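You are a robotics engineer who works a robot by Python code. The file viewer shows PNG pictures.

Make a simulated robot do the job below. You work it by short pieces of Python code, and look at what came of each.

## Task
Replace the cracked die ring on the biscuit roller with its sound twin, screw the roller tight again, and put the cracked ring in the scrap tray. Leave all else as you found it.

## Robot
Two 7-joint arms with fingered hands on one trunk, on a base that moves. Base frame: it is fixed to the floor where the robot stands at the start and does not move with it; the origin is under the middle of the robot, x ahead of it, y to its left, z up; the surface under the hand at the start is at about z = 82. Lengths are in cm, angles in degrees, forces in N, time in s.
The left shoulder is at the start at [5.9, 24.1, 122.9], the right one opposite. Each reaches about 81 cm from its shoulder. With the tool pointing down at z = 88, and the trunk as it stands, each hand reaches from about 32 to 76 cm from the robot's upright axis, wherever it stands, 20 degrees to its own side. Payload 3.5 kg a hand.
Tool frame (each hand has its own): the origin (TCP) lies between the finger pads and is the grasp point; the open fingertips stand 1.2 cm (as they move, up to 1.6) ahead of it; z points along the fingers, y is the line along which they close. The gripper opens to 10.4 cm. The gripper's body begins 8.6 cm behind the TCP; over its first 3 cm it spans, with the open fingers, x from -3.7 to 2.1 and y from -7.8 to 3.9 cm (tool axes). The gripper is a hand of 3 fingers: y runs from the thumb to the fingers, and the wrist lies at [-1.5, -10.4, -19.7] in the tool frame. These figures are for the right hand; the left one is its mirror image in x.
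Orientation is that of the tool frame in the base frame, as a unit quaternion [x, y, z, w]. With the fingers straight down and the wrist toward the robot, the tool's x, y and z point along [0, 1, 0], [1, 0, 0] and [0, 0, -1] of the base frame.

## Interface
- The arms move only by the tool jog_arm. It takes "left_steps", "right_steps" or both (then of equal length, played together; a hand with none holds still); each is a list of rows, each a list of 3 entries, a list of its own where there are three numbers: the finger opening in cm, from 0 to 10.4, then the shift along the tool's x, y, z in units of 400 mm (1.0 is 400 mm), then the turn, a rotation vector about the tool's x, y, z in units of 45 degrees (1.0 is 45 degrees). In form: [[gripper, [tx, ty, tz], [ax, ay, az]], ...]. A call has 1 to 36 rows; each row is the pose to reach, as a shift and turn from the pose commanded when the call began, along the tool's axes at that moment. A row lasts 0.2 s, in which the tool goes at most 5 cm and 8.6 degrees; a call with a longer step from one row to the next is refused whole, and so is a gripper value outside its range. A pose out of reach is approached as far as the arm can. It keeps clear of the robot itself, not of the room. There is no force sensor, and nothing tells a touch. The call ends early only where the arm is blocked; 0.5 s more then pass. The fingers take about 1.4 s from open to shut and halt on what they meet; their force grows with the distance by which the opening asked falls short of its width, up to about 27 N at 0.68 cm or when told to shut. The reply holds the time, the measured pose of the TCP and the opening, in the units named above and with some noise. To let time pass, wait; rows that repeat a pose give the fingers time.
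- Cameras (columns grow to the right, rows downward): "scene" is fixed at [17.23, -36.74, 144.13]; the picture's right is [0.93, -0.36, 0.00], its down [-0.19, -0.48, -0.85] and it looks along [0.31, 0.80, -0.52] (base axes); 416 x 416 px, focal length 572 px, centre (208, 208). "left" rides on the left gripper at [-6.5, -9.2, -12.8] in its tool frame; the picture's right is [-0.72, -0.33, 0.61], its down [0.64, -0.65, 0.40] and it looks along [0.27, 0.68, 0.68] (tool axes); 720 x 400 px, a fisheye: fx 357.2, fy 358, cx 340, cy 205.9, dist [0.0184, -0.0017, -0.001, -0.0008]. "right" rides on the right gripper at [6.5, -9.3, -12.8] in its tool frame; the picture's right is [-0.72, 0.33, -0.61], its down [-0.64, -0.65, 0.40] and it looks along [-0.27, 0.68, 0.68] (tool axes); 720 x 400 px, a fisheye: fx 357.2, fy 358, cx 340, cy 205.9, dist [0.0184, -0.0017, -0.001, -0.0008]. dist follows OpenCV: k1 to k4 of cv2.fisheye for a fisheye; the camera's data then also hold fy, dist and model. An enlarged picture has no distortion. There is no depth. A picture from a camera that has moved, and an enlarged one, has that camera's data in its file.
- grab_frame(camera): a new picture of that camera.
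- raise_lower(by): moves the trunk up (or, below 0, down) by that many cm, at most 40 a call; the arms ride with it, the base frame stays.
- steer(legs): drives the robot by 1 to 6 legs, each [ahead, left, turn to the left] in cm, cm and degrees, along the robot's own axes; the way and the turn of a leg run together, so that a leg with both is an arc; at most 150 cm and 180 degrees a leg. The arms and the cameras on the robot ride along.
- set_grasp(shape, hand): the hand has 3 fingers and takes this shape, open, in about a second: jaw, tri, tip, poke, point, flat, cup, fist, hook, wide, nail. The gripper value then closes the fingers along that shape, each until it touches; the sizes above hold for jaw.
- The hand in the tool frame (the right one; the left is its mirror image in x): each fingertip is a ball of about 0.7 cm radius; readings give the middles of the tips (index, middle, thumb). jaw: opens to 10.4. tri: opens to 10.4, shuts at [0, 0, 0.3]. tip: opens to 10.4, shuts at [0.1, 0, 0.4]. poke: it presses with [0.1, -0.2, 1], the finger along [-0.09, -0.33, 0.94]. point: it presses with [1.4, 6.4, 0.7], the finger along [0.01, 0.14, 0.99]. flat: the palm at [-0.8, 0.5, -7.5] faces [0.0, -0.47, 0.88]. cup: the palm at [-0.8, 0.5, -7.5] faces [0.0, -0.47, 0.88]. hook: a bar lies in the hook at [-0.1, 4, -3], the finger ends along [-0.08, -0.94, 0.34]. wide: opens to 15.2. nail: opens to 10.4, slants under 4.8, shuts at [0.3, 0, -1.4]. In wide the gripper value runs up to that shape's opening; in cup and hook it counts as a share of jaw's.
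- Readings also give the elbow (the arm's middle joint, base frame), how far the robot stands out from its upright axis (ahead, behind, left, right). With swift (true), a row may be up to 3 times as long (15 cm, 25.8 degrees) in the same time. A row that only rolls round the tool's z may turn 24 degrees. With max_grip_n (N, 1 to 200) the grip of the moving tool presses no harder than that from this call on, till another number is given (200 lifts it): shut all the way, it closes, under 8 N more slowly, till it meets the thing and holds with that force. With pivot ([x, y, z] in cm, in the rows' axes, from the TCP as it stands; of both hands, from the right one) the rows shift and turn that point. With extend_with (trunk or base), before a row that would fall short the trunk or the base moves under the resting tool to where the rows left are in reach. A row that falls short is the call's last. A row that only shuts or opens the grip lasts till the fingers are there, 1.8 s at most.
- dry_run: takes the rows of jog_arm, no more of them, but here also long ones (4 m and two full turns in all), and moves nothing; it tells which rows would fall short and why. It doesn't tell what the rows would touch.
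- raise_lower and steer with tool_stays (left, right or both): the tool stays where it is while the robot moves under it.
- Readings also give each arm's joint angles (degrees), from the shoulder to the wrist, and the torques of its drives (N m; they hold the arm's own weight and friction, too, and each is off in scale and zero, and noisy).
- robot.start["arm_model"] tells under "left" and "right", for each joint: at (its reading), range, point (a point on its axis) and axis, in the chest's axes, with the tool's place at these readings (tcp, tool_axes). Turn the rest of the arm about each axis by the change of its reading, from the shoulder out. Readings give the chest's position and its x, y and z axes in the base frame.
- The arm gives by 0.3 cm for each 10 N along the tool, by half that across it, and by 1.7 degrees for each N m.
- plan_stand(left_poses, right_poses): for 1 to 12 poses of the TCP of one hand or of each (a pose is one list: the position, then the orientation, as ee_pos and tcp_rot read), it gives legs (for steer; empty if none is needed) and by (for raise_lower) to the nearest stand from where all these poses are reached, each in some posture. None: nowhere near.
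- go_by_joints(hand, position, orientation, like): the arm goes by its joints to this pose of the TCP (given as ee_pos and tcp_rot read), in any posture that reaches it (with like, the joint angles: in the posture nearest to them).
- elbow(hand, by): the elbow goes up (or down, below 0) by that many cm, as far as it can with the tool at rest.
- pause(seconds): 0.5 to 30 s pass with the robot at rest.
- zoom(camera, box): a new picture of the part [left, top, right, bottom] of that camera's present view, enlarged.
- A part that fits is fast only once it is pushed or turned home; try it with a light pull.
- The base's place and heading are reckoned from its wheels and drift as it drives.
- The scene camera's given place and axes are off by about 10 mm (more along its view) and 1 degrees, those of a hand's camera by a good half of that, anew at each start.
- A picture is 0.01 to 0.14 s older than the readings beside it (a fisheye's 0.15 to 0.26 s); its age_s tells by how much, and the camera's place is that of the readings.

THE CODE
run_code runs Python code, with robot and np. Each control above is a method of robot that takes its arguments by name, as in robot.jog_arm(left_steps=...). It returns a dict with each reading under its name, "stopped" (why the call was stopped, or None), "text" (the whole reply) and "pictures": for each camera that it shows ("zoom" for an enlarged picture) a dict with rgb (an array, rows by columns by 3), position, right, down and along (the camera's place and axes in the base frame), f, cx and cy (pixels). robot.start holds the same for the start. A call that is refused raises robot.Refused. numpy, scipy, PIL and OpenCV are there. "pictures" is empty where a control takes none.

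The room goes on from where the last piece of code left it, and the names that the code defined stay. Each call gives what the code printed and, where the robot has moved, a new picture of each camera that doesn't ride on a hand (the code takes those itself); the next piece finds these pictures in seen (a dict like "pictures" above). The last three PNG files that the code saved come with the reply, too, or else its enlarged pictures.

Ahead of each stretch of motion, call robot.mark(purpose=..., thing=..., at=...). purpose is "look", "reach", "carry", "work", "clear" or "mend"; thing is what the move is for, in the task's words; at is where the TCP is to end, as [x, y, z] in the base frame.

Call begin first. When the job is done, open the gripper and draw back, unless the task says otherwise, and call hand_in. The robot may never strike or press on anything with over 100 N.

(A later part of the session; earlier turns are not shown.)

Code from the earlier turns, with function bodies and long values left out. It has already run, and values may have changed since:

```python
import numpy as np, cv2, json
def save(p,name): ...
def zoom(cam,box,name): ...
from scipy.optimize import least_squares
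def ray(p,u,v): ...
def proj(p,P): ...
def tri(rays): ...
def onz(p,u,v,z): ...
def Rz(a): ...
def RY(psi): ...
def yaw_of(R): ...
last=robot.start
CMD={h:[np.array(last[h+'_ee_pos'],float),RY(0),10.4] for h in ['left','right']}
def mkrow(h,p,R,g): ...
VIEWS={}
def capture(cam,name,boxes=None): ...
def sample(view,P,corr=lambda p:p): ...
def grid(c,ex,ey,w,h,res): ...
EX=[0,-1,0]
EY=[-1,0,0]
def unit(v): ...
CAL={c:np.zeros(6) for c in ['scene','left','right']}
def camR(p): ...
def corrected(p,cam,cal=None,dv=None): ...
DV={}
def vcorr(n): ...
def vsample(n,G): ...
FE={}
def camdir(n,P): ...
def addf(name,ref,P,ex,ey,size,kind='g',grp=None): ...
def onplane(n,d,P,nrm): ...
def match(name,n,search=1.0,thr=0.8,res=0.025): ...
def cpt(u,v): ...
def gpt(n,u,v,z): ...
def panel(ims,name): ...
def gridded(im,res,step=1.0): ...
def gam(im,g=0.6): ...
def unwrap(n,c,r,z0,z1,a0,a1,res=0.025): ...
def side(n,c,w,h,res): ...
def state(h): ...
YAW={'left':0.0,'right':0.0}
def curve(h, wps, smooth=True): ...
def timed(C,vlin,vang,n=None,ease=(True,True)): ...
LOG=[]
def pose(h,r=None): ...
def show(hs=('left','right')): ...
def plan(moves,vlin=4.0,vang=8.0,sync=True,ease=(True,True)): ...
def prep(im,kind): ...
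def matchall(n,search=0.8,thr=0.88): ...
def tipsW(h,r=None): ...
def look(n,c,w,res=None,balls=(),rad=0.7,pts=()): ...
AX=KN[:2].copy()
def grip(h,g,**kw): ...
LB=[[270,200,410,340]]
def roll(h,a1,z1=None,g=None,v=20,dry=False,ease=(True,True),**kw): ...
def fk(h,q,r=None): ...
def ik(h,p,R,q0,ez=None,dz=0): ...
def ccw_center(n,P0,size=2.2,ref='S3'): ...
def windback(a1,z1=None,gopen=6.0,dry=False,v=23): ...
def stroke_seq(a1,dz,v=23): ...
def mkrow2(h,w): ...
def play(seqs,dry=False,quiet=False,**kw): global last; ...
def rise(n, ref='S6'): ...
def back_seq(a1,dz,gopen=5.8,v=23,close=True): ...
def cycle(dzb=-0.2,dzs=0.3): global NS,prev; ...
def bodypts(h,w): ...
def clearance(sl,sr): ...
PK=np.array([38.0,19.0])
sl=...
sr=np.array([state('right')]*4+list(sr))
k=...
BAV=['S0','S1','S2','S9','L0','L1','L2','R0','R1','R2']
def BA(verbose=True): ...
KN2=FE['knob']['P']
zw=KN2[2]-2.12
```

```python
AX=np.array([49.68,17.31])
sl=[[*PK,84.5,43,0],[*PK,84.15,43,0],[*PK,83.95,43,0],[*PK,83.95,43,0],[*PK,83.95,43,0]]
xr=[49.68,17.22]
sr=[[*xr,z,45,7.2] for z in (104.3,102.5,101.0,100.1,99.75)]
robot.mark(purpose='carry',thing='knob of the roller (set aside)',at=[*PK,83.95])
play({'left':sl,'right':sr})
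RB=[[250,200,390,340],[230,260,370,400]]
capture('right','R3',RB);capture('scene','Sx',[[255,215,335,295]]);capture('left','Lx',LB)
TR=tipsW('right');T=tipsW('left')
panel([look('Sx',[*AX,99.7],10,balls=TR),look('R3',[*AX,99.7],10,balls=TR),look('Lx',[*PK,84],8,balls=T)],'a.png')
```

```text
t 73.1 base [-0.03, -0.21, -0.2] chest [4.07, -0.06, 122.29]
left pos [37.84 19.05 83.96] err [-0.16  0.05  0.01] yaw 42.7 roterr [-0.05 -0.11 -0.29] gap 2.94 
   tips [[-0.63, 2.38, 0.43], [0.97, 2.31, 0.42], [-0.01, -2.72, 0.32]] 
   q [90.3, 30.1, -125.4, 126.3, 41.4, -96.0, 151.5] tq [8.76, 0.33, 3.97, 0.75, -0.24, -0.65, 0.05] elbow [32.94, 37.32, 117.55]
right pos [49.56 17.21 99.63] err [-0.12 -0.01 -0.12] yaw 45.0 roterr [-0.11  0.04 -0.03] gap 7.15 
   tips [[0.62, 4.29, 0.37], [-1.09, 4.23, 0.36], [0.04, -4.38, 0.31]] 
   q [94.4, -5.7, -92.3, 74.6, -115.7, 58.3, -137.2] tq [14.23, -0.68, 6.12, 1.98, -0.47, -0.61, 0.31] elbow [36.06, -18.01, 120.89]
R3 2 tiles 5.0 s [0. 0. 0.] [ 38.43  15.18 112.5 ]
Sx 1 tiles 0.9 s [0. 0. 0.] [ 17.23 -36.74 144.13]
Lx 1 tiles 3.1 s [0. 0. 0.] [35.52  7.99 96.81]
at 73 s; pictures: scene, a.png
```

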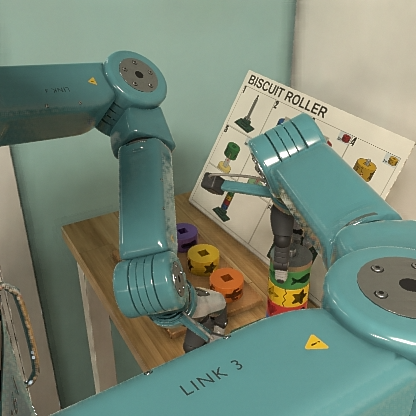

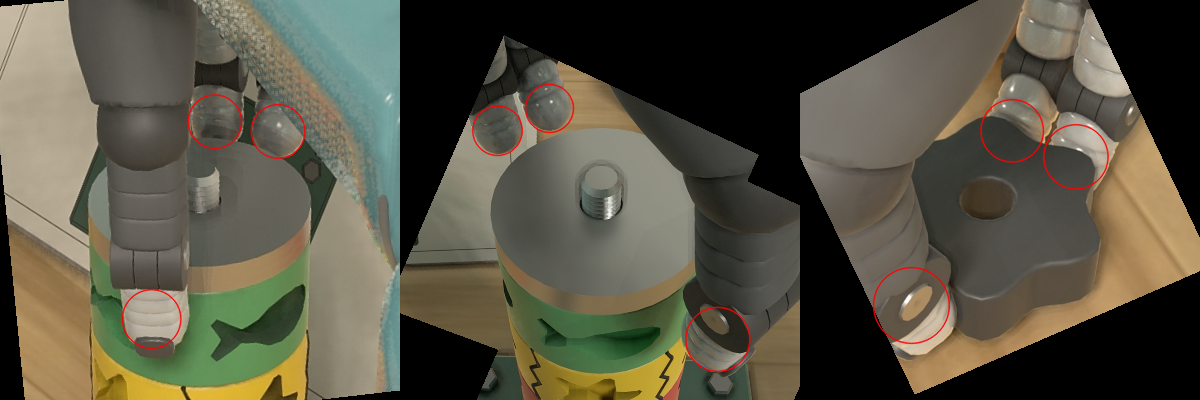

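```python
robot.mark(purpose='reach',thing='washer of the roller',at=[49.74,17.28,99.85])
xr=[49.76,17.28]
sl=[[*PK,83.97,43,4.0],[*PK,83.97,43,5.8]]
sr=[[*xr,99.86,45,6.6],[*xr,99.86,45,0]]
play({'left':sl,'right':sr},max_grip_n=14)
capture('right','R4',RB);capture('scene','Sx',[[255,215,335,295]]);capture('left','Lx',LB)
TR=tipsW('right');T=tipsW('left')
panel([look('Sx',[*AX,99.7],10,balls=TR),look('R4',[*AX,99.7],10,balls=TR),look('Lx',[*PK,84],8,balls=T)],'a.png')
```

```text
t 74.8 base [-0.03, -0.21, -0.2] chest [4.07, -0.07, 122.29]
left pos [37.87 19.07 83.94] err [-0.13  0.07 -0.03] yaw 42.7 roterr [ 0.11 -0.05 -0.29] gap 5.75 
   tips [[-0.61, 3.65, 0.46], [1.11, 3.64, 0.45], [0.1, -3.76, 0.34]] 
   q [90.2, 30.1, -125.5, 126.2, 41.3, -95.9, 151.5] tq [8.58, 0.15, 3.84, 0.73, -0.23, -0.62, 0.04] elbow [33.08, 36.91, 117.28]
right pos [49.74 17.22 99.78] err [-0.02 -0.06 -0.08] yaw 45.2 roterr [-0.11  0.04  0.23] gap 4.84 
   tips [[0.58, 3.06, 0.41], [-1.15, 3.05, 0.47], [0.03, -3.21, 0.28]] 
   q [94.4, -5.9, -92.2, 74.2, -115.5, 58.3, -137.6] tq [14.13, -0.1, 6.4, 2.05, -0.51, -0.7, 0.33] elbow [35.77, -18.18, 120.57]
R4 2 tiles 5.4 s [0. 0. 0.] [ 38.55  15.28 112.59]
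Sx 1 tiles 1.9 s [0. 0. 0.] [ 17.23 -36.74 144.13]
Lx 1 tiles 3.3 s [0. 0. 0.] [35.63  8.02 96.79]
at 75 s; pictures: scene, a.png
```

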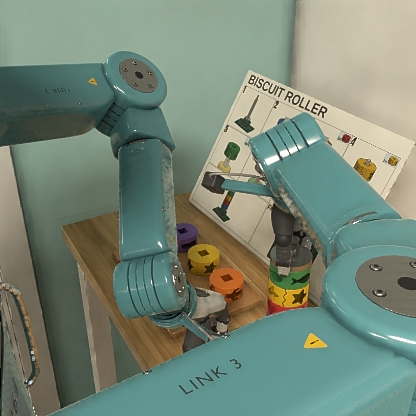

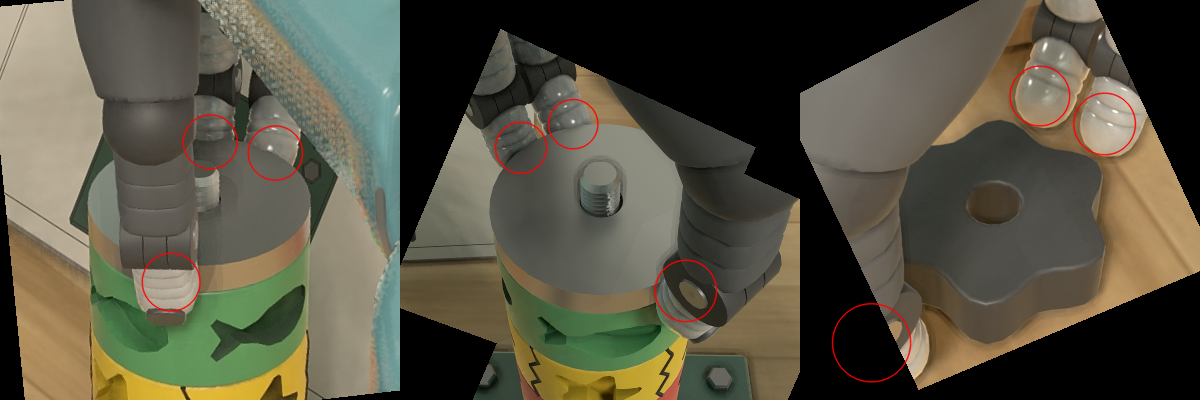

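```python
robot.mark(purpose='carry',thing='washer of the roller (off the stud)',at=[47.0,-10.0,108.0])
WG=dict(cmd=state('right').copy(),meas=pose('right'))
sl=[[*PK,z,43,6.2] for z in (84.8,86.5,88)]
sr=[[*xr,z,45,0] for z in (100.1,100.5,100.8)]
play({'left':sl,'right':sr})
capture('right','R5',RB);capture('scene','Sx',[[255,215,335,295]])
TR=tipsW('right')
panel([look('Sx',[*AX,99.7],10,balls=TR),look('R5',[*AX,99.7],10,balls=TR)],'a.png')
```

```text
t 75.9 base [-0.03, -0.21, -0.2] chest [4.1, -0.08, 122.23]
left pos [37.99 19.09 88.06] err [-0.01  0.09  0.06] yaw 42.7 roterr [-0.05 -0.11 -0.29] gap 6.01 
   tips [[-0.6, 3.76, 0.46], [1.06, 3.82, 0.36], [-0.04, -3.87, 0.33]] 
   q [95.4, 32.0, -122.3, 131.2, 46.7, -98.5, 150.0] tq [8.76, -0.1, 3.9, 0.43, -0.17, -0.53, 0.03] elbow [33.17, 38.02, 119.78]
right pos [ 49.72  17.23 100.8 ] err [-0.04 -0.05  0.  ] yaw 45.2 roterr [0.   0.   0.23] gap 4.71 
   tips [[0.58, 3.06, 0.41], [-1.13, 3.11, 0.28], [0.03, -3.21, 0.28]] 
   q [95.5, -5.9, -91.4, 74.2, -114.4, 59.1, -138.0] tq [15.41, 0.17, 6.98, 1.95, -0.43, -0.63, 0.32] elbow [35.94, -18.21, 121.24]
R5 2 tiles 4.2 s [0. 0. 0.] [ 38.62  15.47 113.59]
Sx 1 tiles 0.8 s [0. 0. 0.] [ 17.23 -36.74 144.13]
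at 76 s; pictures: scene, a.png
```

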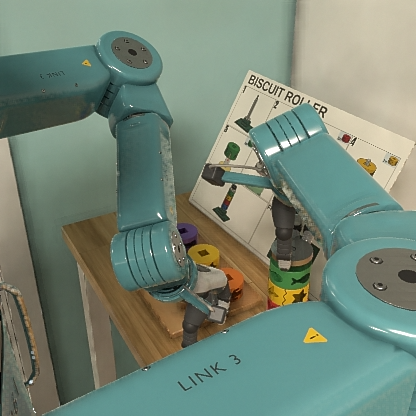

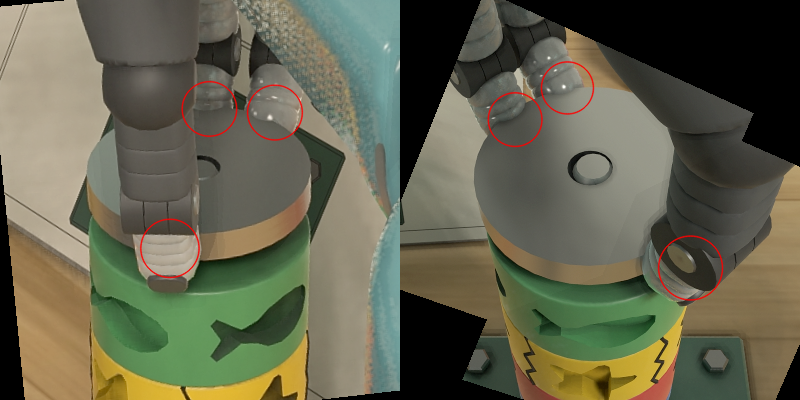

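```python
YL=-36.4
sr=timed(curve('right',[[49.7,17.2,103.5,45,0],[49.3,11,106.5,48,0],[47,-12,109,54,0]]),3.5,8)
sl=timed(curve('left',[[38.8,19.6,96,43,7.0],[40.5,20.2,102.5,36,7.4],[45,19.2,105,8,7.4],[*AX,104.0,YL,7.4]]),3.0,8)
sl=np.array([state('left')]*1+list(sl))
print(len(sl),len(sr),clearance(sl,sr))
if play({'left':sl,'right':sr},dry=True):
    robot.mark(purpose='reach',thing='green die ring (right hand holds the washer aside)',at=[*AX,98.15])
    play({'left':sl,'right':sr})
    capture('left','L10');capture('scene','S10');capture('right','R10',[[200,0,340,140],[140,0,280,140],[170,80,310,220],[270,180,410,320],[300,0,440,140]])
    T=tipsW('left')
    panel([gridded(gam(vsample(n,grid([*AX,98.9],EX,EY,7,7,0.0175))),0.0175) for n in ['L10','S10','R10']],'a.png')
    panel([look('S10',[*AX,100],8,balls=T),look('L10',[*AX,99],5),look('R10',pose('right')[0],8)],'b.png')
```

```text
17 12 [10.6, 11.4, 10.4, 9.8, 10.8, 10.9, 12.8, 16.1, 18.5, 20.9, 23.2, 24.8, 25.5, 24.6, 23.6, 23.0, 22.6]
17 rows: every row is in reach
t 79.7 base [-0.03, -0.21, -0.2] chest [4.03, -0.02, 122.32]
left pos [ 49.47  17.29 103.97] err [-0.21 -0.02 -0.03] yaw -36.4 roterr [0.   0.   0.04] gap 7.21 
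   tips [[-0.61, 4.37, 0.35], [1.17, 4.39, 0.34], [-0.02, -4.55, 0.27]] 
   q [112.6, 54.3, -107.0, 115.1, 79.0, -49.3, 30.2] tq [8.79, -0.87, 6.01, -0.99, -0.11, 0.5, 0.08] elbow [25.17, 46.88, 126.95]
right pos [ 47.01 -12.03 108.73] err [ 0.01 -0.03 -0.27] yaw 53.9 roterr [-0.07  0.14 -0.11] gap 0.0 
   tips [[0.85, 0.3, 0.39], [-1.09, 0.31, 0.27], [-0.1, -0.19, 0.13]] 
   q [98.2, 48.9, -80.0, 113.2, -91.6, 63.7, -167.9] tq [12.49, -0.22, 6.52, 1.06, -0.14, -0.72, 0.27] elbow [28.1, -44.95, 123.62]
L10 15 tiles 19.2 s [0. 0. 0.] [ 38.36  17.66 117.  ]
S10 16 tiles 6.9 s [0. 0. 0.] [ 17.23 -36.74 144.13]
R10 5 tiles 6.4 s [0. 0. 0.] [ 36.37 -15.66 121.56]
at 80 s; pictures: scene, a.png, b.png
```

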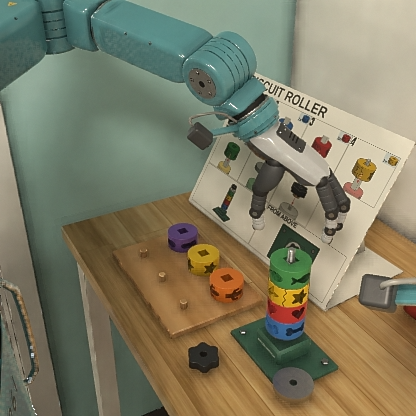

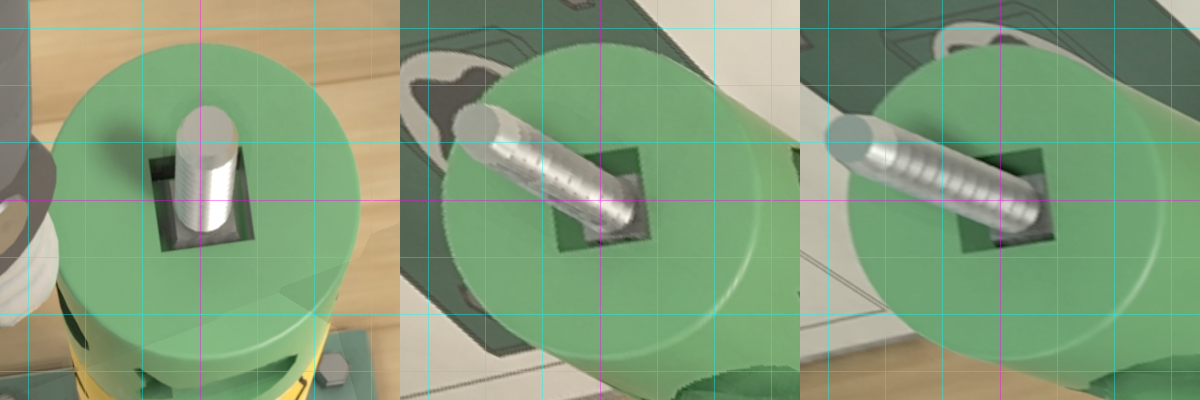

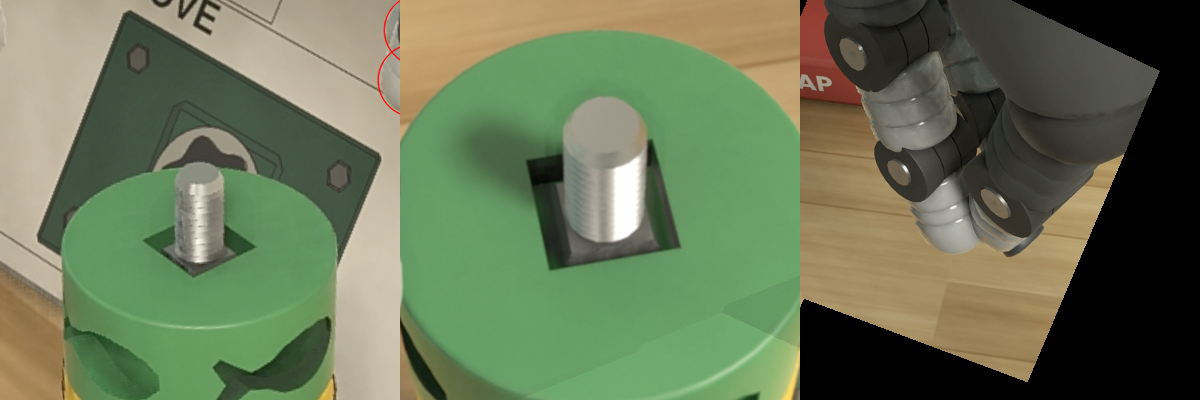

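```python
capture('right','R11')
save(VIEWS['R11']['full'],'c.png')
Pw=onz(vcorr('S10')(VIEWS['S10']['full']),293,381,83.0); print(Pw)
panel([look('S10',Pw,10),look('R11',Pw,10),look('L10',Pw,10)],'a.png')
panel([gridded(gam(vsample(n,grid([*Pw[:2],83.0],EX,EY,10,10,0.025))),0.025) for n in ['S10','R11','L10']],'b.png')
print(LOG[-2]['text'])
```

```text
R11 15 tiles 20.9 s [0. 0. 0.] [ 36.37 -15.66 121.56]
[47.95 10.85 83.  ]
clock: 75.9
left_ee_pos: [37.99, 19.09, 88.06]
left_tcp_rot: [0.401, 0.916, 0.0, 0.001]
left_finger_gap: 6.01
left_shape: jaw
left_fingertips: [[-0.6, 3.76, 0.46], [1.06, 3.82, 0.36], [-0.04, -3.87, 0.33]]
left_joint angles: [95.4, 32.0, -122.3, 131.2, 46.7, -98.5, 150.0]
left_joint torques: [8.76, -0.1, 3.9, 0.43, -0.17, -0.53, 0.03]
left_elbow: [33.17, 38.02, 119.78]
right_ee_pos: [49.72, 17.23, 100.8]
right_tcp_rot: [0.381, 0.925, 0.0, 0.0]
right_finger_gap: 4.71
right_shape: jaw
right_fingertips: [[0.58, 3.06, 0.41], [-1.13, 3.11, 0.28], [0.03, -3.21, 0.28]]
right_joint angles: [95.5, -5.9, -91.4, 74.2, -114.4, 59.1, -138.0]
right_joint torques: [15.41, 0.17, 6.98, 1.95, -0.43, -0.63, 0.32]
right_elbow: [35.94, -18.21, 121.24]
left joints allow a turn about the tool's z of: [90.0, -30.0]
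right joints allow a turn about the tool's z of: [50.0, -20.0]
trunk travel left (down, up): [-31.6, 43.8]
robot x, y, heading: [-0.03, -0.21, -0.2]
stands out: [55.8, 24.0, 45.1, 29.9]
chest position: [4.1, -0.08, 122.23]
chest axes: [[0.9933, 0.0, -0.1153], [0.0, 1.0, 0.0001], [0.1153, -0.0001, 0.9933]]
at 80 s; pictures: c.png, a.png, b.png
```

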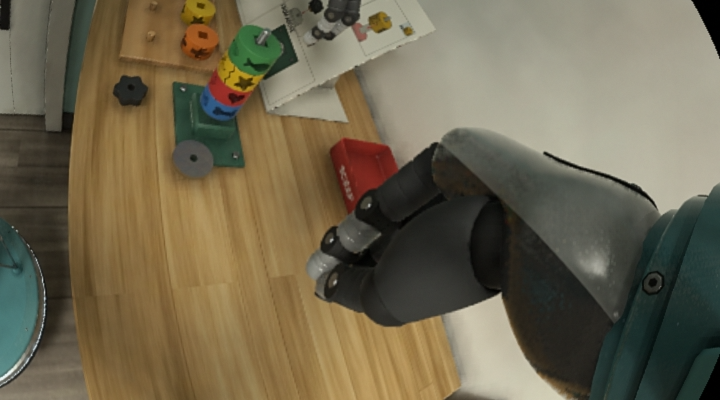

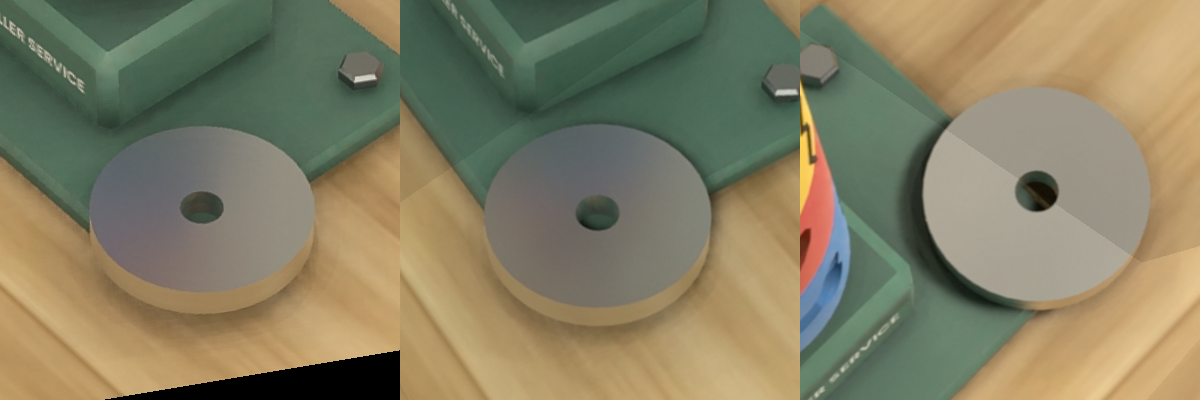

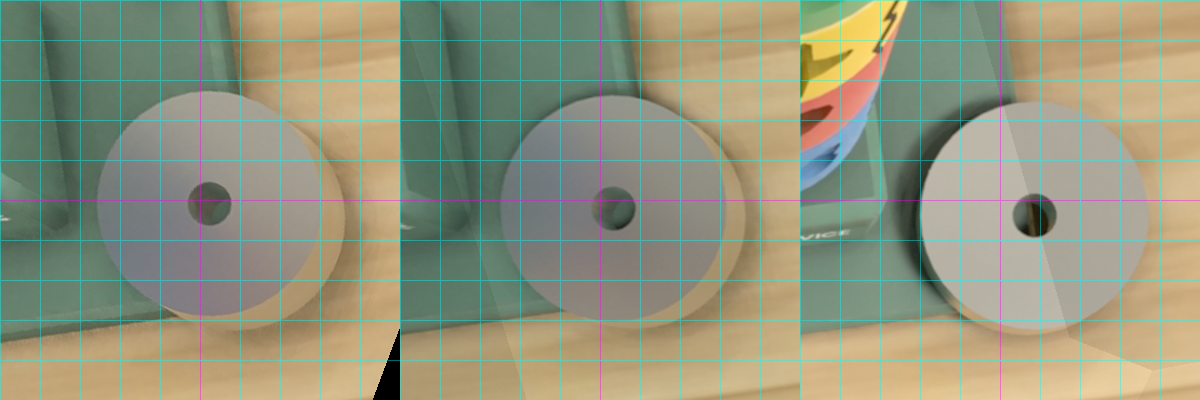

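```python
robot.mark(purpose='reach',thing='green die ring',at=[49.66,17.15,98.0])
GX=[49.80,17.17]
sl=[[*GX,z,YL,7.4] for z in (103.0,101.0,99.2,98.3,98.0)]+[[*GX,98.0,YL,0]]
play({'left':sl},max_grip_n=14)
LB2=[[280,200,420,340],[250,150,390,290],[310,260,450,400]]
SB2=[[250,215,330,295]]; RB2=[[205,0,305,100]]
capture('left','L11',LB2);capture('scene','S11',SB2);capture('right','R12',RB2)
T=tipsW('left')
panel([look('S11',[*AX,98.5],10,balls=T),look('R12',[*AX,98.5],10,balls=T),look('L11',[*AX,98.5],10,balls=T)],'a.png')
```

```text
t 82.5 base [-0.03, -0.21, -0.2] chest [4.2, 0.06, 122.19]
left pos [49.72 17.2  98.02] err [-0.08  0.03  0.02] yaw -36.3 roterr [ 0.05 -0.1   0.15] gap 4.94 
   tips [[-0.59, 3.14, 0.38], [1.13, 2.86, 0.39], [-0.03, -3.5, 0.26]] 
   q [107.1, 52.9, -111.5, 114.2, 69.4, -42.8, 35.1] tq [9.23, -0.15, 5.69, -0.33, -0.11, 0.47, 0.02] elbow [26.35, 46.67, 124.47]
L11 3 tiles 5.8 s [0. 0. 0.] [ 38.61  17.52 110.8 ]
S11 1 tiles 0.9 s [0. 0. 0.] [ 17.23 -36.74 144.13]
R12 1 tiles 3.6 s [0. 0. 0.] [ 36.36 -15.66 121.57]
at 83 s; pictures: scene, a.png
```

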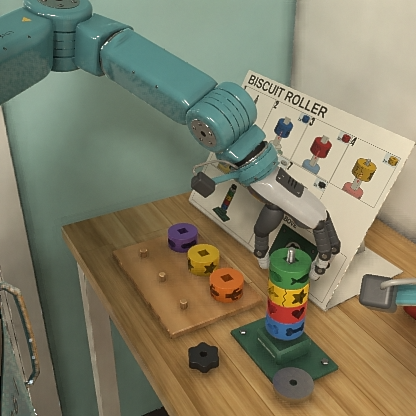

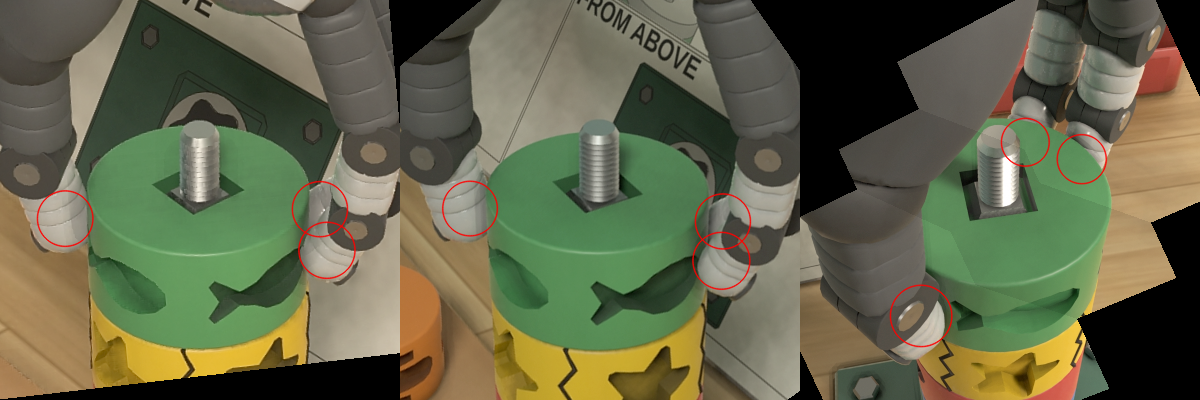

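```python
GG=dict(cmd=state('left').copy(),meas=pose('left'))
P1=FE['peg1']['P'][:2].copy();P2=FE['peg2']['P'][:2].copy()
off=np.array([49.72,17.2])-AX
s1=[[*GX,z,YL,0] for z in (98.4,99.3,100.5,101.8,103.0)]
sv=dict(CMD);sy=dict(YAW); CMD['left']=[np.array(s1[-1][:3]),RY(YL),0]
s2=timed(curve('left',[[49.5,17.6,104.6,YL,0],[44.5,23.5,102.5,YL,0],[39.4,29.6,94,YL,0],[*(P1+off+[0.08,-0.05]),87.6,YL,0]]),3.0,8,ease=(False,True))
CMD.update(sv)
sl=s1+list(s2); print(np.array(sl))
if play({'left':sl},dry=True):
    robot.mark(purpose='carry',thing='green die ring (onto a free peg)',at=[*P1,85.25])
    play({'left':sl},max_grip_n=20)
    capture('left','L12',LB2);capture('scene','S12',[[150,245,230,325],[250,215,330,295]]);capture('right','R13',RB2+[[110,0,210,100]])
    T=tipsW('left')
    panel([look('S12',[*P1,86.5],10,balls=T,pts=[[*P1,84.5]]),look('R13',[*P1,86.5],10,balls=T,pts=[[*P1,84.5]]),look('L12',[*P1,88],10,balls=T)],'a.png')
    panel([side('S12',[*AX,98],7,7,0.0175),side('R13',[*AX,98],7,7,0.0175),gridded(gam(vsample('S12',grid([*AX,95.9],EX,EY,7,7,0.0175))),0.0175)],'b.png')
```

```text
[[ 49.8   17.17  98.4  -36.4    0.  ]
 [ 49.8   17.17  99.3  -36.4    0.  ]
 [ 49.8   17.17 100.5  -36.4    0.  ]
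 [ 49.8   17.17 101.8  -36.4    0.  ]
 [ 49.8   17.17 103.   -36.4    0.  ]
 [ 48.85  18.42 104.47 -36.4    0.  ]
 [ 47.08  20.5  103.85 -36.4    0.  ]
 [ 45.34  22.51 103.02 -36.4    0.  ]
 [ 43.71  24.44 101.84 -36.4    0.  ]
 [ 42.28  26.18 100.2  -36.4    0.  ]
 [ 41.01  27.72  98.25 -36.4    0.  ]
 [ 39.96  28.98  96.   -36.4    0.  ]
 [ 39.29  29.7   93.4  -36.4    0.  ]
 [ 38.91  30.07  90.66 -36.4    0.  ]
 [ 38.76  30.2   88.58 -36.4    0.  ]
 [ 38.74  30.22  87.6  -36.4    0.  ]]
16 rows: every row is in reach
t 86.1 base [-0.03, -0.21, -0.2] chest [3.92, 0.01, 122.72]
left pos [38.45 30.18 87.61] err [-0.29 -0.04  0.01] yaw -36.3 roterr [-0.05 -0.15  0.15] gap 4.62 
   tips [[-0.76, 2.99, 0.41], [1.13, 2.86, 0.39], [0.04, -3.38, 0.34]] 
   q [91.8, 82.5, -118.5, 124.3, 55.5, -27.7, 20.7] tq [5.14, 0.78, 5.1, 0.82, -0.08, 0.74, 0.12] elbow [12.46, 53.54, 120.9]
L12 3 tiles 5.7 s [0. 0. 0.] [ 27.44  30.41 100.49]
S12 2 tiles 1.2 s [0. 0. 0.] [ 17.23 -36.74 144.13]
R13 2 tiles 3.8 s [0. 0. 0.] [ 36.38 -15.65 121.56]
at 86 s; pictures: scene, a.png, b.png
```

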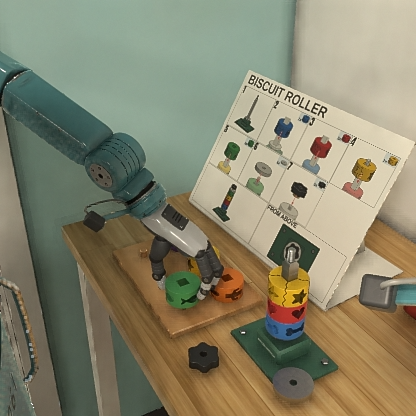

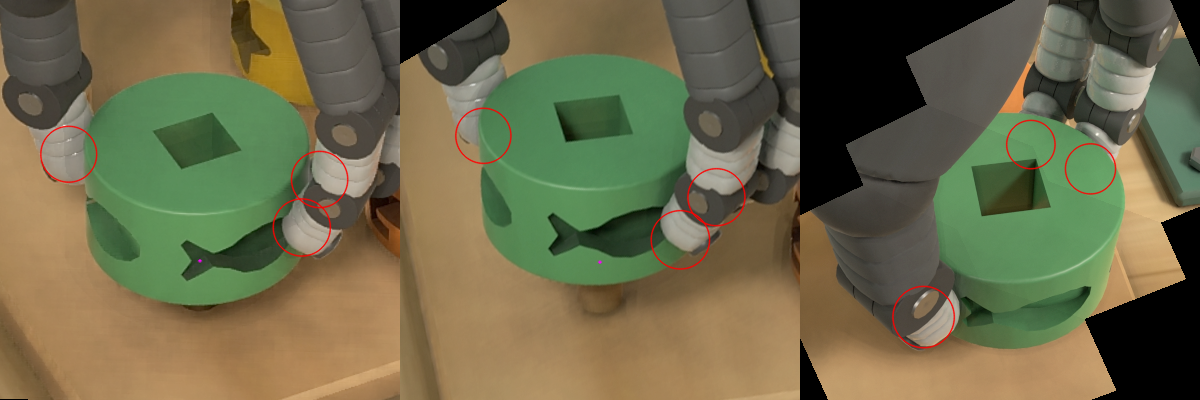

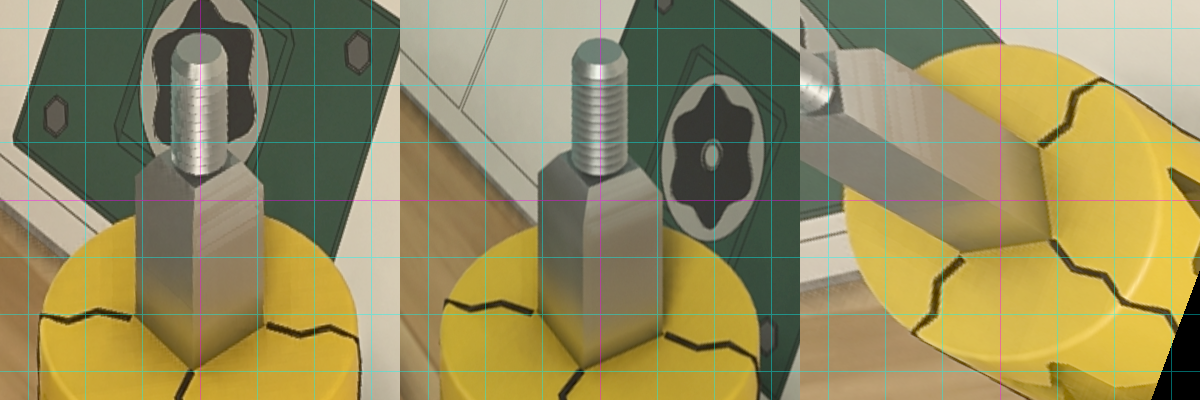

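```python
from scipy.optimize import minimize
from scipy.ndimage import map_coordinates, gaussian_filter
def holefit(n,P,yaw=8.5,size=1.62,res=0.0125,W=4.0,show=None):
    im=vsample(n,grid(P,EX,EY,W,W,res)); g=np.log(cv2.cvtColor(im,cv2.COLOR_RGB2GRAY).astype(np.float32)+8); N=g.shape[0]
    t=np.linspace(-0.42,0.42,21)
    def score(x,gs,d):
        cx,cy,a,s=x; out=0
        for k in range(4):
            an=np.radians(a+90*k); nx,ny=np.cos(an),np.sin(an)
            px=cx+nx*s/2-ny*t*s; py=cy+ny*s/2+nx*t*s
            f=lambda e: map_coordinates(gs,[(N-1)/2-(px+e*nx)/res,(N-1)/2-(py+e*ny)/res],order=1,mode='nearest')
            out+=np.tanh((f(d)-f(-d))/0.25).mean()
        return -out/4
    gs=gaussian_filter(g,4)
    best=min(((score([a,b,yw,size],gs,0.07),a,b,yw) for a in np.arange(-.8,.81,.08) for b in np.arange(-.8,.81,.08) for yw in (yaw-8,yaw,yaw+8)))
    x=np.array([best[1],best[2],best[3],size])
    for sg,d in [(4,0.06),(2,0.025)]:
        gs=gaussian_filter(g,sg); r=minimize(score,x,args=(gs,d),method='Nelder-Mead',options=dict(initial_simplex=np.vstack([x,x+np.diag([.03,.03,2,.03])]),xatol=1e-3,fatol=1e-5)); x=r.x
    if show is not None:
        im=gam(im).copy(); c=[(x[0]+x[3]*.7071*np.cos(np.radians(x[2]+45+90*k)),x[1]+x[3]*.7071*np.sin(np.radians(x[2]+45+90*k))) for k in range(4)]
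        cv2.polylines(im,[np.array([[((N-1)/2-b/res)*16,((N-1)/2-a/res)*16] for a,b in c],np.int32)],True,(255,0,255),1,cv2.LINE_AA,4); show.append(im)
    return np.array(P,float)+[x[0],x[1],0],x[2],x[3],-r.fun
def ringpose(views,P,yaw=8.5,name='a.png'):
    rays=[];ims=[]
    for n in views:
        c,a,s,sc=holefit(n,P,yaw,show=ims); o=vcorr(n)(VIEWS[n]['full'])['position']; rays.append((o,unit(c-o)))
        print('  ',n,c,'yaw',round(a,1),'size',round(s,3),'score',round(sc,2))
    panel(ims,name)
    if len(rays)>1:
        Q,e=tri(rays); print('   tri',Q,e); return Q
def localize(n,verbose=True):
    # refine one hand view's pose on the fixed features
    DV.pop(n,None); matchall(n,0.5)
    ks=[k for k in FE if n in FE[k]['obs'] and not FE[k].get('dead') and len([v for v in FE[k]['obs'] if v in BAV])>=3]
    if len(ks)<3: print('too few',ks); return
    P=np.array([FE[k]['P'] for k in ks]);D=np.array([FE[k]['obs'][n] for k in ks])
    def f(dv,raw=False):
        c=corrected(VIEWS[n]['full'],VIEWS[n]['cam'],dv=dv); e=np.cross((P-c['position'])@camR(c),D)
        if raw: return np.linalg.norm(e,axis=1)
        s=e/0.02; nn=np.linalg.norm(s,axis=1,keepdims=True)+1e-9
        return np.r_[(s/nn*np.sqrt(4*np.log1p(nn**2/4))).ravel(),dv/np.array([.15,.15,.15,.08,.08,.08])]
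    DV[n]=least_squares(f,np.zeros(6)).x
    if verbose: print(n,len(ks),'features',DV[n],'median',np.median(f(DV[n],True)).round(3))
Q=ringpose(['S12','R13','L12'],[38.45,30.3,88.5])
print('peg',FE['peg1']['P'], 'hand',pose('left')[0])
```

```text
S12 [38.51 30.28 88.5 ] yaw 8.3 size 1.653 score 0.87
   R13 [38.48 31.1  88.5 ] yaw 8.4 size 1.689 score 0.84
   L12 [38.61 30.14 88.5 ] yaw 7.9 size 1.662 score 0.95
   tri [38.4  30.17 88.86] [0.2  0.26 0.09]
peg [38.62 30.38 84.52] hand [38.45 30.18 87.61]
at 86 s; pictures: a.png
```

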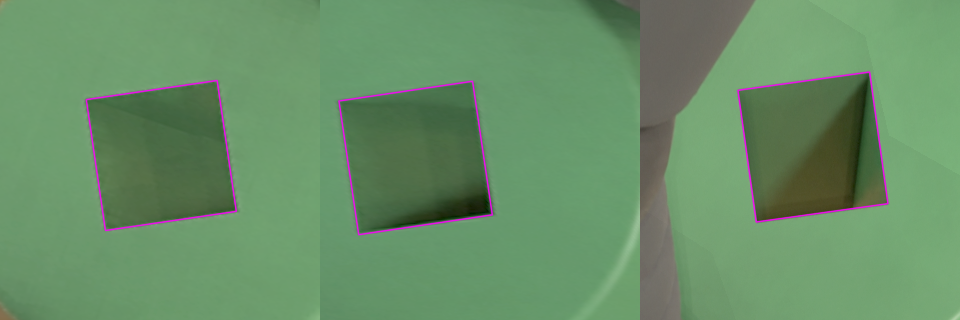

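```python
G1=state('left')[:2]+[0.08,0.15]
sl=[[*G1,z,YL,0] for z in (87.2,86.4,85.7,85.35,85.22)]
play({'left':sl})
capture('scene','S13',[[150,250,230,330]])
Q=ringpose(['S13'],[*P1,86.15])
panel([look('S13',[*P1,85],10)],'b.png')
```

```text
t 87.4 base [-0.03, -0.21, -0.2] chest [3.91, 0.0, 122.72]
left pos [38.81 30.41 85.  ] err [-0.01  0.04 -0.22] yaw -36.3 roterr [ 0.05 -0.1   0.15] gap 4.61 
   tips [[-0.76, 2.99, 0.41], [1.13, 2.86, 0.39], [-0.07, -3.46, 0.26]] 
   q [87.7, 79.9, -118.8, 120.9, 50.2, -24.0, 24.7] tq [5.31, 1.01, 4.99, 0.71, -0.02, 0.73, 0.06] elbow [13.49, 53.35, 120.08]
S13 1 tiles 1.8 s [0. 0. 0.] [ 17.23 -36.74 144.13]
   S13 [38.63 30.38 86.15] yaw 9.0 size 1.65 score 0.86
at 87 s; pictures: scene, a.png, b.png
```

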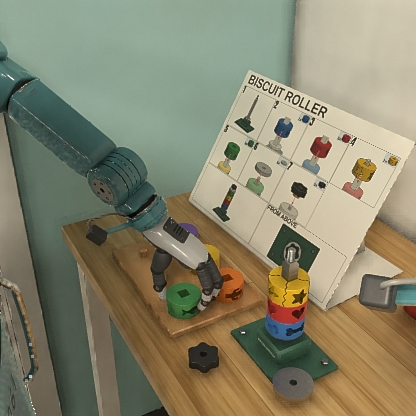

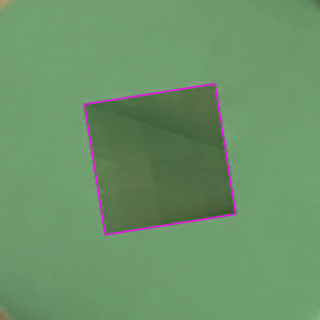

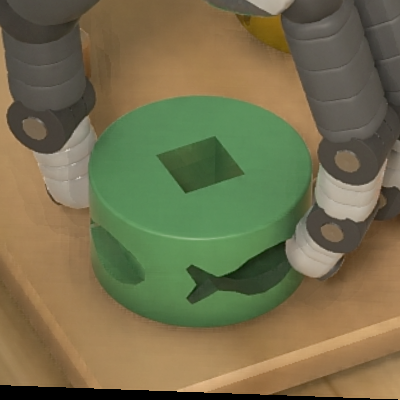

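```python
def chain(h,start,wps,vlin=3.5,vang=8,ease=(True,True)):
    sv=CMD[h];sy=YAW[h]; CMD[h]=[np.array(start[:3],float),RY(start[3]),start[4]]; YAW[h]=start[3]
    s=timed(curve(h,wps),vlin,vang,ease=ease); CMD[h]=sv;YAW[h]=sy; return list(s)
w0=state('left'); w0[4]=7.4
sl=[w0]+chain('left',w0,[[*G1,89,YL,7.4],[40.5,28.3,96,YL,7.4],[44.3,23.3,103,YL,7.4],[48.6,18.4,103.3,YL,7.4],[49.78,17.2,100,YL,7.4],[*GX,95.0,YL,7.4]],3.3)
print(np.array(sl))
if play({'left':sl},dry=True):
    robot.mark(purpose='reach',thing='cracked yellow die ring',at=[49.7,17.2,95.0])
    play({'left':sl})
    capture('left','Lx',LB2);capture('scene','Sx',[[250,225,330,305],[150,250,230,330]])
    T=tipsW('left')
    panel([look('Sx',[*AX,96],11,balls=T),look('Lx',[*AX,96],11,balls=T),look('Sx',[*P1,85],10)],'a.png')
```

```text
[[ 38.82  30.37  85.22 -36.4    7.4 ]
 [ 38.82  30.37  86.51 -36.4    7.4 ]
 [ 38.82  30.37  89.09 -36.4    7.4 ]
 [ 39.28  29.81  92.22 -36.4    7.4 ]
 [ 40.19  28.69  95.1  -36.4    7.4 ]
 [ 41.16  27.44  97.91 -36.4    7.4 ]
 [ 42.23  25.99 100.59 -36.4    7.4 ]
 [ 43.68  24.08 102.71 -36.4    7.4 ]
 [ 45.71  21.63 103.16 -36.4    7.4 ]
 [ 47.84  19.22 103.28 -36.4    7.4 ]
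 [ 49.49  17.49 101.72 -36.4    7.4 ]
 [ 49.79  17.18  98.55 -36.4    7.4 ]
 [ 49.8   17.17  96.13 -36.4    7.4 ]
 [ 49.8   17.17  95.   -36.4    7.4 ]]
14 rows: every row is in reach
t 91.6 base [-0.03, -0.21, -0.2] chest [3.9, -0.01, 123.17]
left pos [49.78 17.07 95.13] err [-0.02 -0.1   0.13] yaw -36.3 roterr [ 0.05 -0.1   0.15] gap 7.47 
   tips [[-0.61, 4.46, 0.36], [1.13, 4.4, 0.42], [0.0, -4.56, 0.33]] 
   q [96.4, 52.5, -106.3, 111.7, 62.9, -42.4, 35.2] tq [9.06, 0.28, 5.88, 0.0, -0.17, 0.6, 0.11] elbow [26.56, 46.3, 121.93]
Lx 3 tiles 4.7 s [0. 0. 0.] [ 38.63  17.4  107.71]
Sx 2 tiles 1.3 s [0. 0. 0.] [ 17.23 -36.74 144.13]
at 92 s; pictures: scene, a.png
```

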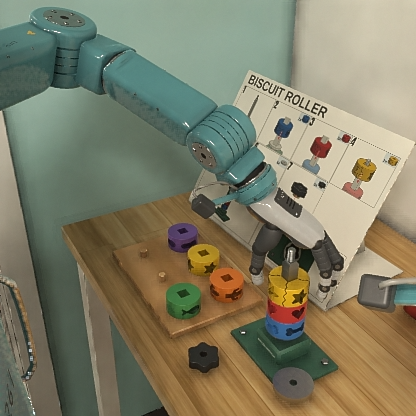

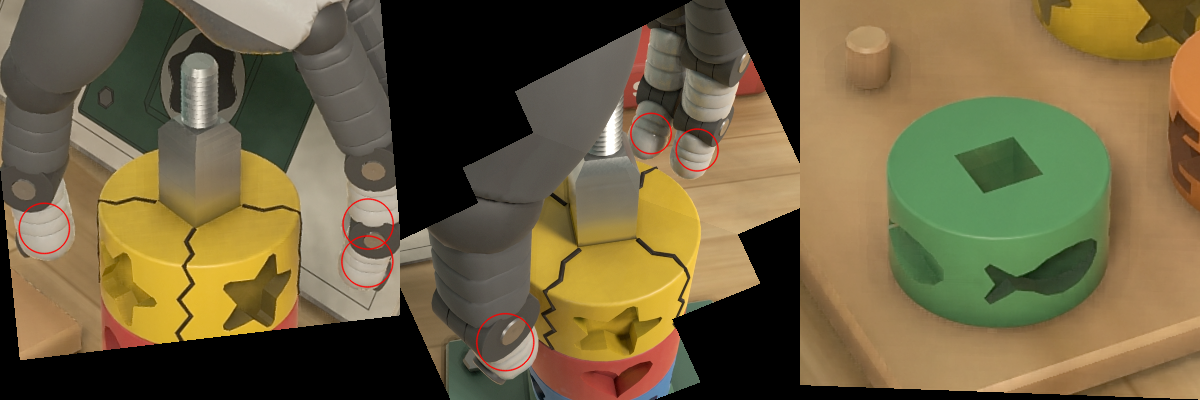

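```python
w=state('left'); w[4]=0
play({'left':[w]},max_grip_n=20)
if 4.3<last['left_finger_gap']<5.4:
    s1=[[*GX,z,YL,0] for z in (95.4,96.3,97.6,99.2,100.9,102.5,103.9)]
    sl=s1+chain('left',s1[-1],[[49.0,18.6,104.8,YL,0],[43.5,28,102,YL,0],[38.3,37.0,94,YL,0],[P2[0]+0.17,P2[1]-0.02,87.6,YL,0]],3.3,ease=(False,True))
    if play({'left':sl},dry=True):
        robot.mark(purpose='carry',thing='cracked yellow die ring (onto a free peg)',at=[*P2,85.2])
        play({'left':sl})
        capture('left','Lx',LB2);capture('scene','Sx',[[125,220,205,300],[250,215,330,295]])
        Q=ringpose(['Sx','Lx'],[*P2,88.45]); print(P2)
        panel([look('Sx',[*P2,86.5],10),look('Sx',[*AX,96],12),look('Lx',[*P2,88],10)],'b.png')
```

```text
t 93.6 base [-0.03, -0.21, -0.2] chest [3.89, 0.02, 123.2]
left pos [49.81 17.12 95.13] err [ 0.01 -0.05  0.13] yaw -36.3 roterr [ 0.05 -0.1   0.15] gap 4.55 
   tips [[-0.65, 2.98, 0.39], [1.08, 2.88, 0.3], [0.0, -3.42, 0.35]] 
   q [96.4, 52.6, -106.3, 111.8, 62.9, -42.4, 35.2] tq [9.57, -0.5, 6.14, 0.05, -0.05, 0.83, 0.09] elbow [26.48, 45.9, 122.38]
18 rows: every row is in reach
t 97.5 base [-0.03, -0.21, -0.2] chest [4.01, 0.05, 122.47]
left pos [37.39 38.33 87.56] err [-0.23  0.13 -0.04] yaw -36.3 roterr [-0.05 -0.15  0.15] gap 4.48 
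   tips [[-0.65, 2.98, 0.39], [1.08, 2.88, 0.3], [-0.1, -3.41, 0.39]] 
   q [90.2, 92.7, -114.9, 116.3, 87.7, -26.0, -18.5] tq [3.97, 1.04, 5.37, 0.46, 0.05, 0.54, 0.1] elbow [7.35, 54.5, 120.71]
Lx 3 tiles 5.0 s [0. 0. 0.] [ 26.24  38.53 100.42]
Sx 2 tiles 1.2 s [0. 0. 0.] [ 17.23 -36.74 144.13]
   Sx [37.39 38.31 88.45] yaw 9.6 size 1.633 score 0.86
   Lx [37.37 38.21 88.45] yaw 10.3 size 1.652 score 0.91
   tri [37.35 38.22 88.5 ] [0.02 0.02]
[37.45 38.22]
at 98 s; pictures: scene, a.png, b.png
```

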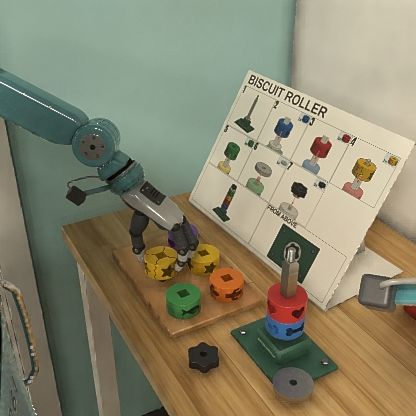

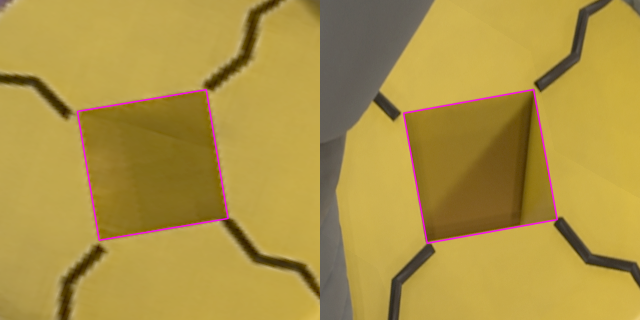

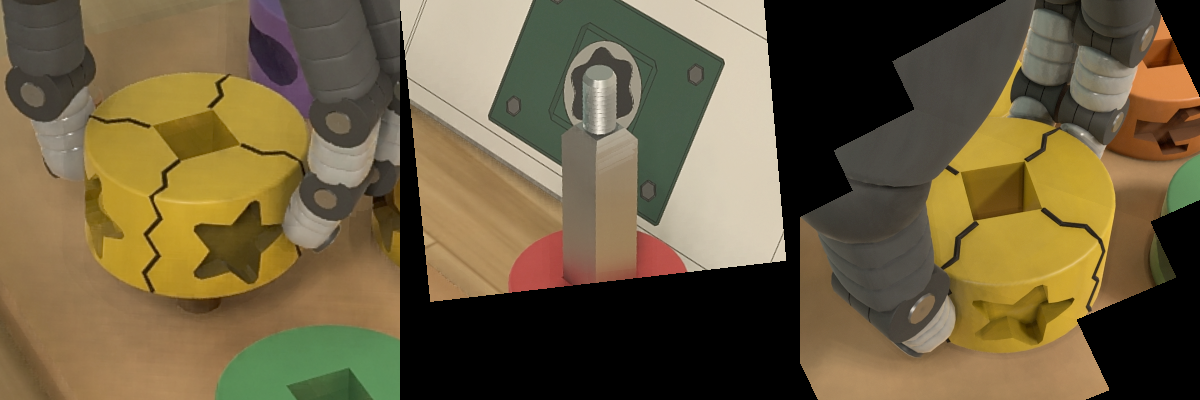

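```python
Q=ringpose(['S10','L0','R2'],FE['yellow']['P'])
YS=FE['yellow']['P'][:2].copy()
G2=state('left')[:2]+[0.02,0.0]
sl=[[*G2,z,YL,0] for z in (87.2,86.4,85.7,85.35,85.25)]
play({'left':sl})
capture('scene','Sx',[[125,220,205,300]])
c,a,s,sc=holefit('Sx',[*P2,86.15]); print(c,a,s,sc)
if np.linalg.norm(c[:2]-P2)<0.3:
    w0=state('left'); w0[4]=7.0
    GS=YS+[0.08,-0.1]
    sl=[w0]+chain('left',w0,[[*G2,87.4,YL,7.0],[39.5,38.5,88.9,YL,7.0],[43.3,39.1,88.9,YL,7.0],[*GS,87.9,YL,7.0]],2.2)
    print(np.array(sl))
    if play({'left':sl},dry=True):
        robot.mark(purpose='reach',thing='sound yellow die ring',at=[*YS,85.25])
        play({'left':sl})
        capture('left','Lx',LB2);capture('scene','Sx',[[125,220,205,300],[165,215,245,295]])
        T=tipsW('left')
        panel([look('Sx',[*YS,86],12,balls=T),look('Lx',[*YS,86],12,balls=T)],'b.png')
        Q=ringpose(['Sx','Lx'],[*YS,86.15],name='c.png')
```

```text
S10 [45.33 39.5  86.15] yaw 8.3 size 1.627 score 0.86
   L0 [45.33 39.5  86.15] yaw 8.4 size 1.625 score 0.84
   R2 [45.34 39.48 86.15] yaw 8.3 size 1.639 score 0.89
   tri [45.34 39.5  86.14] [0.01 0.   0.01]
t 98.8 base [-0.03, -0.21, -0.2] chest [4.01, 0.04, 122.47]
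left pos [37.54 38.25 85.25] err [-0.1   0.05  0.  ] yaw -36.3 roterr [ 0.05 -0.1   0.15] gap 4.43 
   tips [[-0.65, 2.98, 0.39], [1.08, 2.88, 0.3], [-0.1, -3.41, 0.39]] 
   q [87.4, 90.2, -116.7, 113.7, 86.9, -21.4, -18.6] tq [4.08, 1.2, 5.04, 0.35, 0.12, 0.72, 0.01] elbow [8.14, 54.14, 120.34]
Sx 1 tiles 1.1 s [0. 0. 0.] [ 17.23 -36.74 144.13]
[37.4  38.42 86.15] 9.330758859966787 1.637519197880077 0.8591731786727905
[[ 37.64  38.2   85.25 -36.4    7.  ]
 [ 37.64  38.2   86.07 -36.4    7.  ]
 [ 37.72  38.21  87.71 -36.4    7.  ]
 [ 39.32  38.47  88.88 -36.4    7.  ]
 [ 41.35  38.8   88.9  -36.4    7.  ]
 [ 43.39  39.11  88.9  -36.4    7.  ]
 [ 44.78  39.3   88.31 -36.4    7.  ]
 [ 45.37  39.37  87.9  -36.4    7.  ]]
8 rows: every row is in reach
t 101.7 base [-0.03, -0.21, -0.2] chest [4.0, 0.04, 122.47]
left pos [45.39 39.33 87.92] err [ 0.02 -0.04  0.02] yaw -36.3 roterr [-0.05 -0.15  0.15] gap 7.2 
   tips [[-0.64, 4.2, 0.33], [1.07, 4.28, 0.48], [-0.07, -4.35, 0.34]] 
   q [88.6, 80.0, -109.2, 99.9, 101.8, -28.9, -27.9] tq [5.87, 1.26, 5.39, 0.09, 0.08, 0.6, 0.1] elbow [13.86, 53.49, 120.39]
Lx 3 tiles 5.7 s [0. 0. 0.] [ 34.17  39.6  100.7 ]
Sx 2 tiles 2.2 s [0. 0. 0.] [ 17.23 -36.74 144.13]
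   Sx [45.33 39.49 86.15] yaw 8.3 size 1.637 score 0.85
   Lx [45.26 39.55 86.15] yaw 8.4 size 1.623 score 0.91
   tri [45.34 39.55 86.08] [0.03 0.03]
at 102 s; pictures: scene, a.png, b.png, c.png
```

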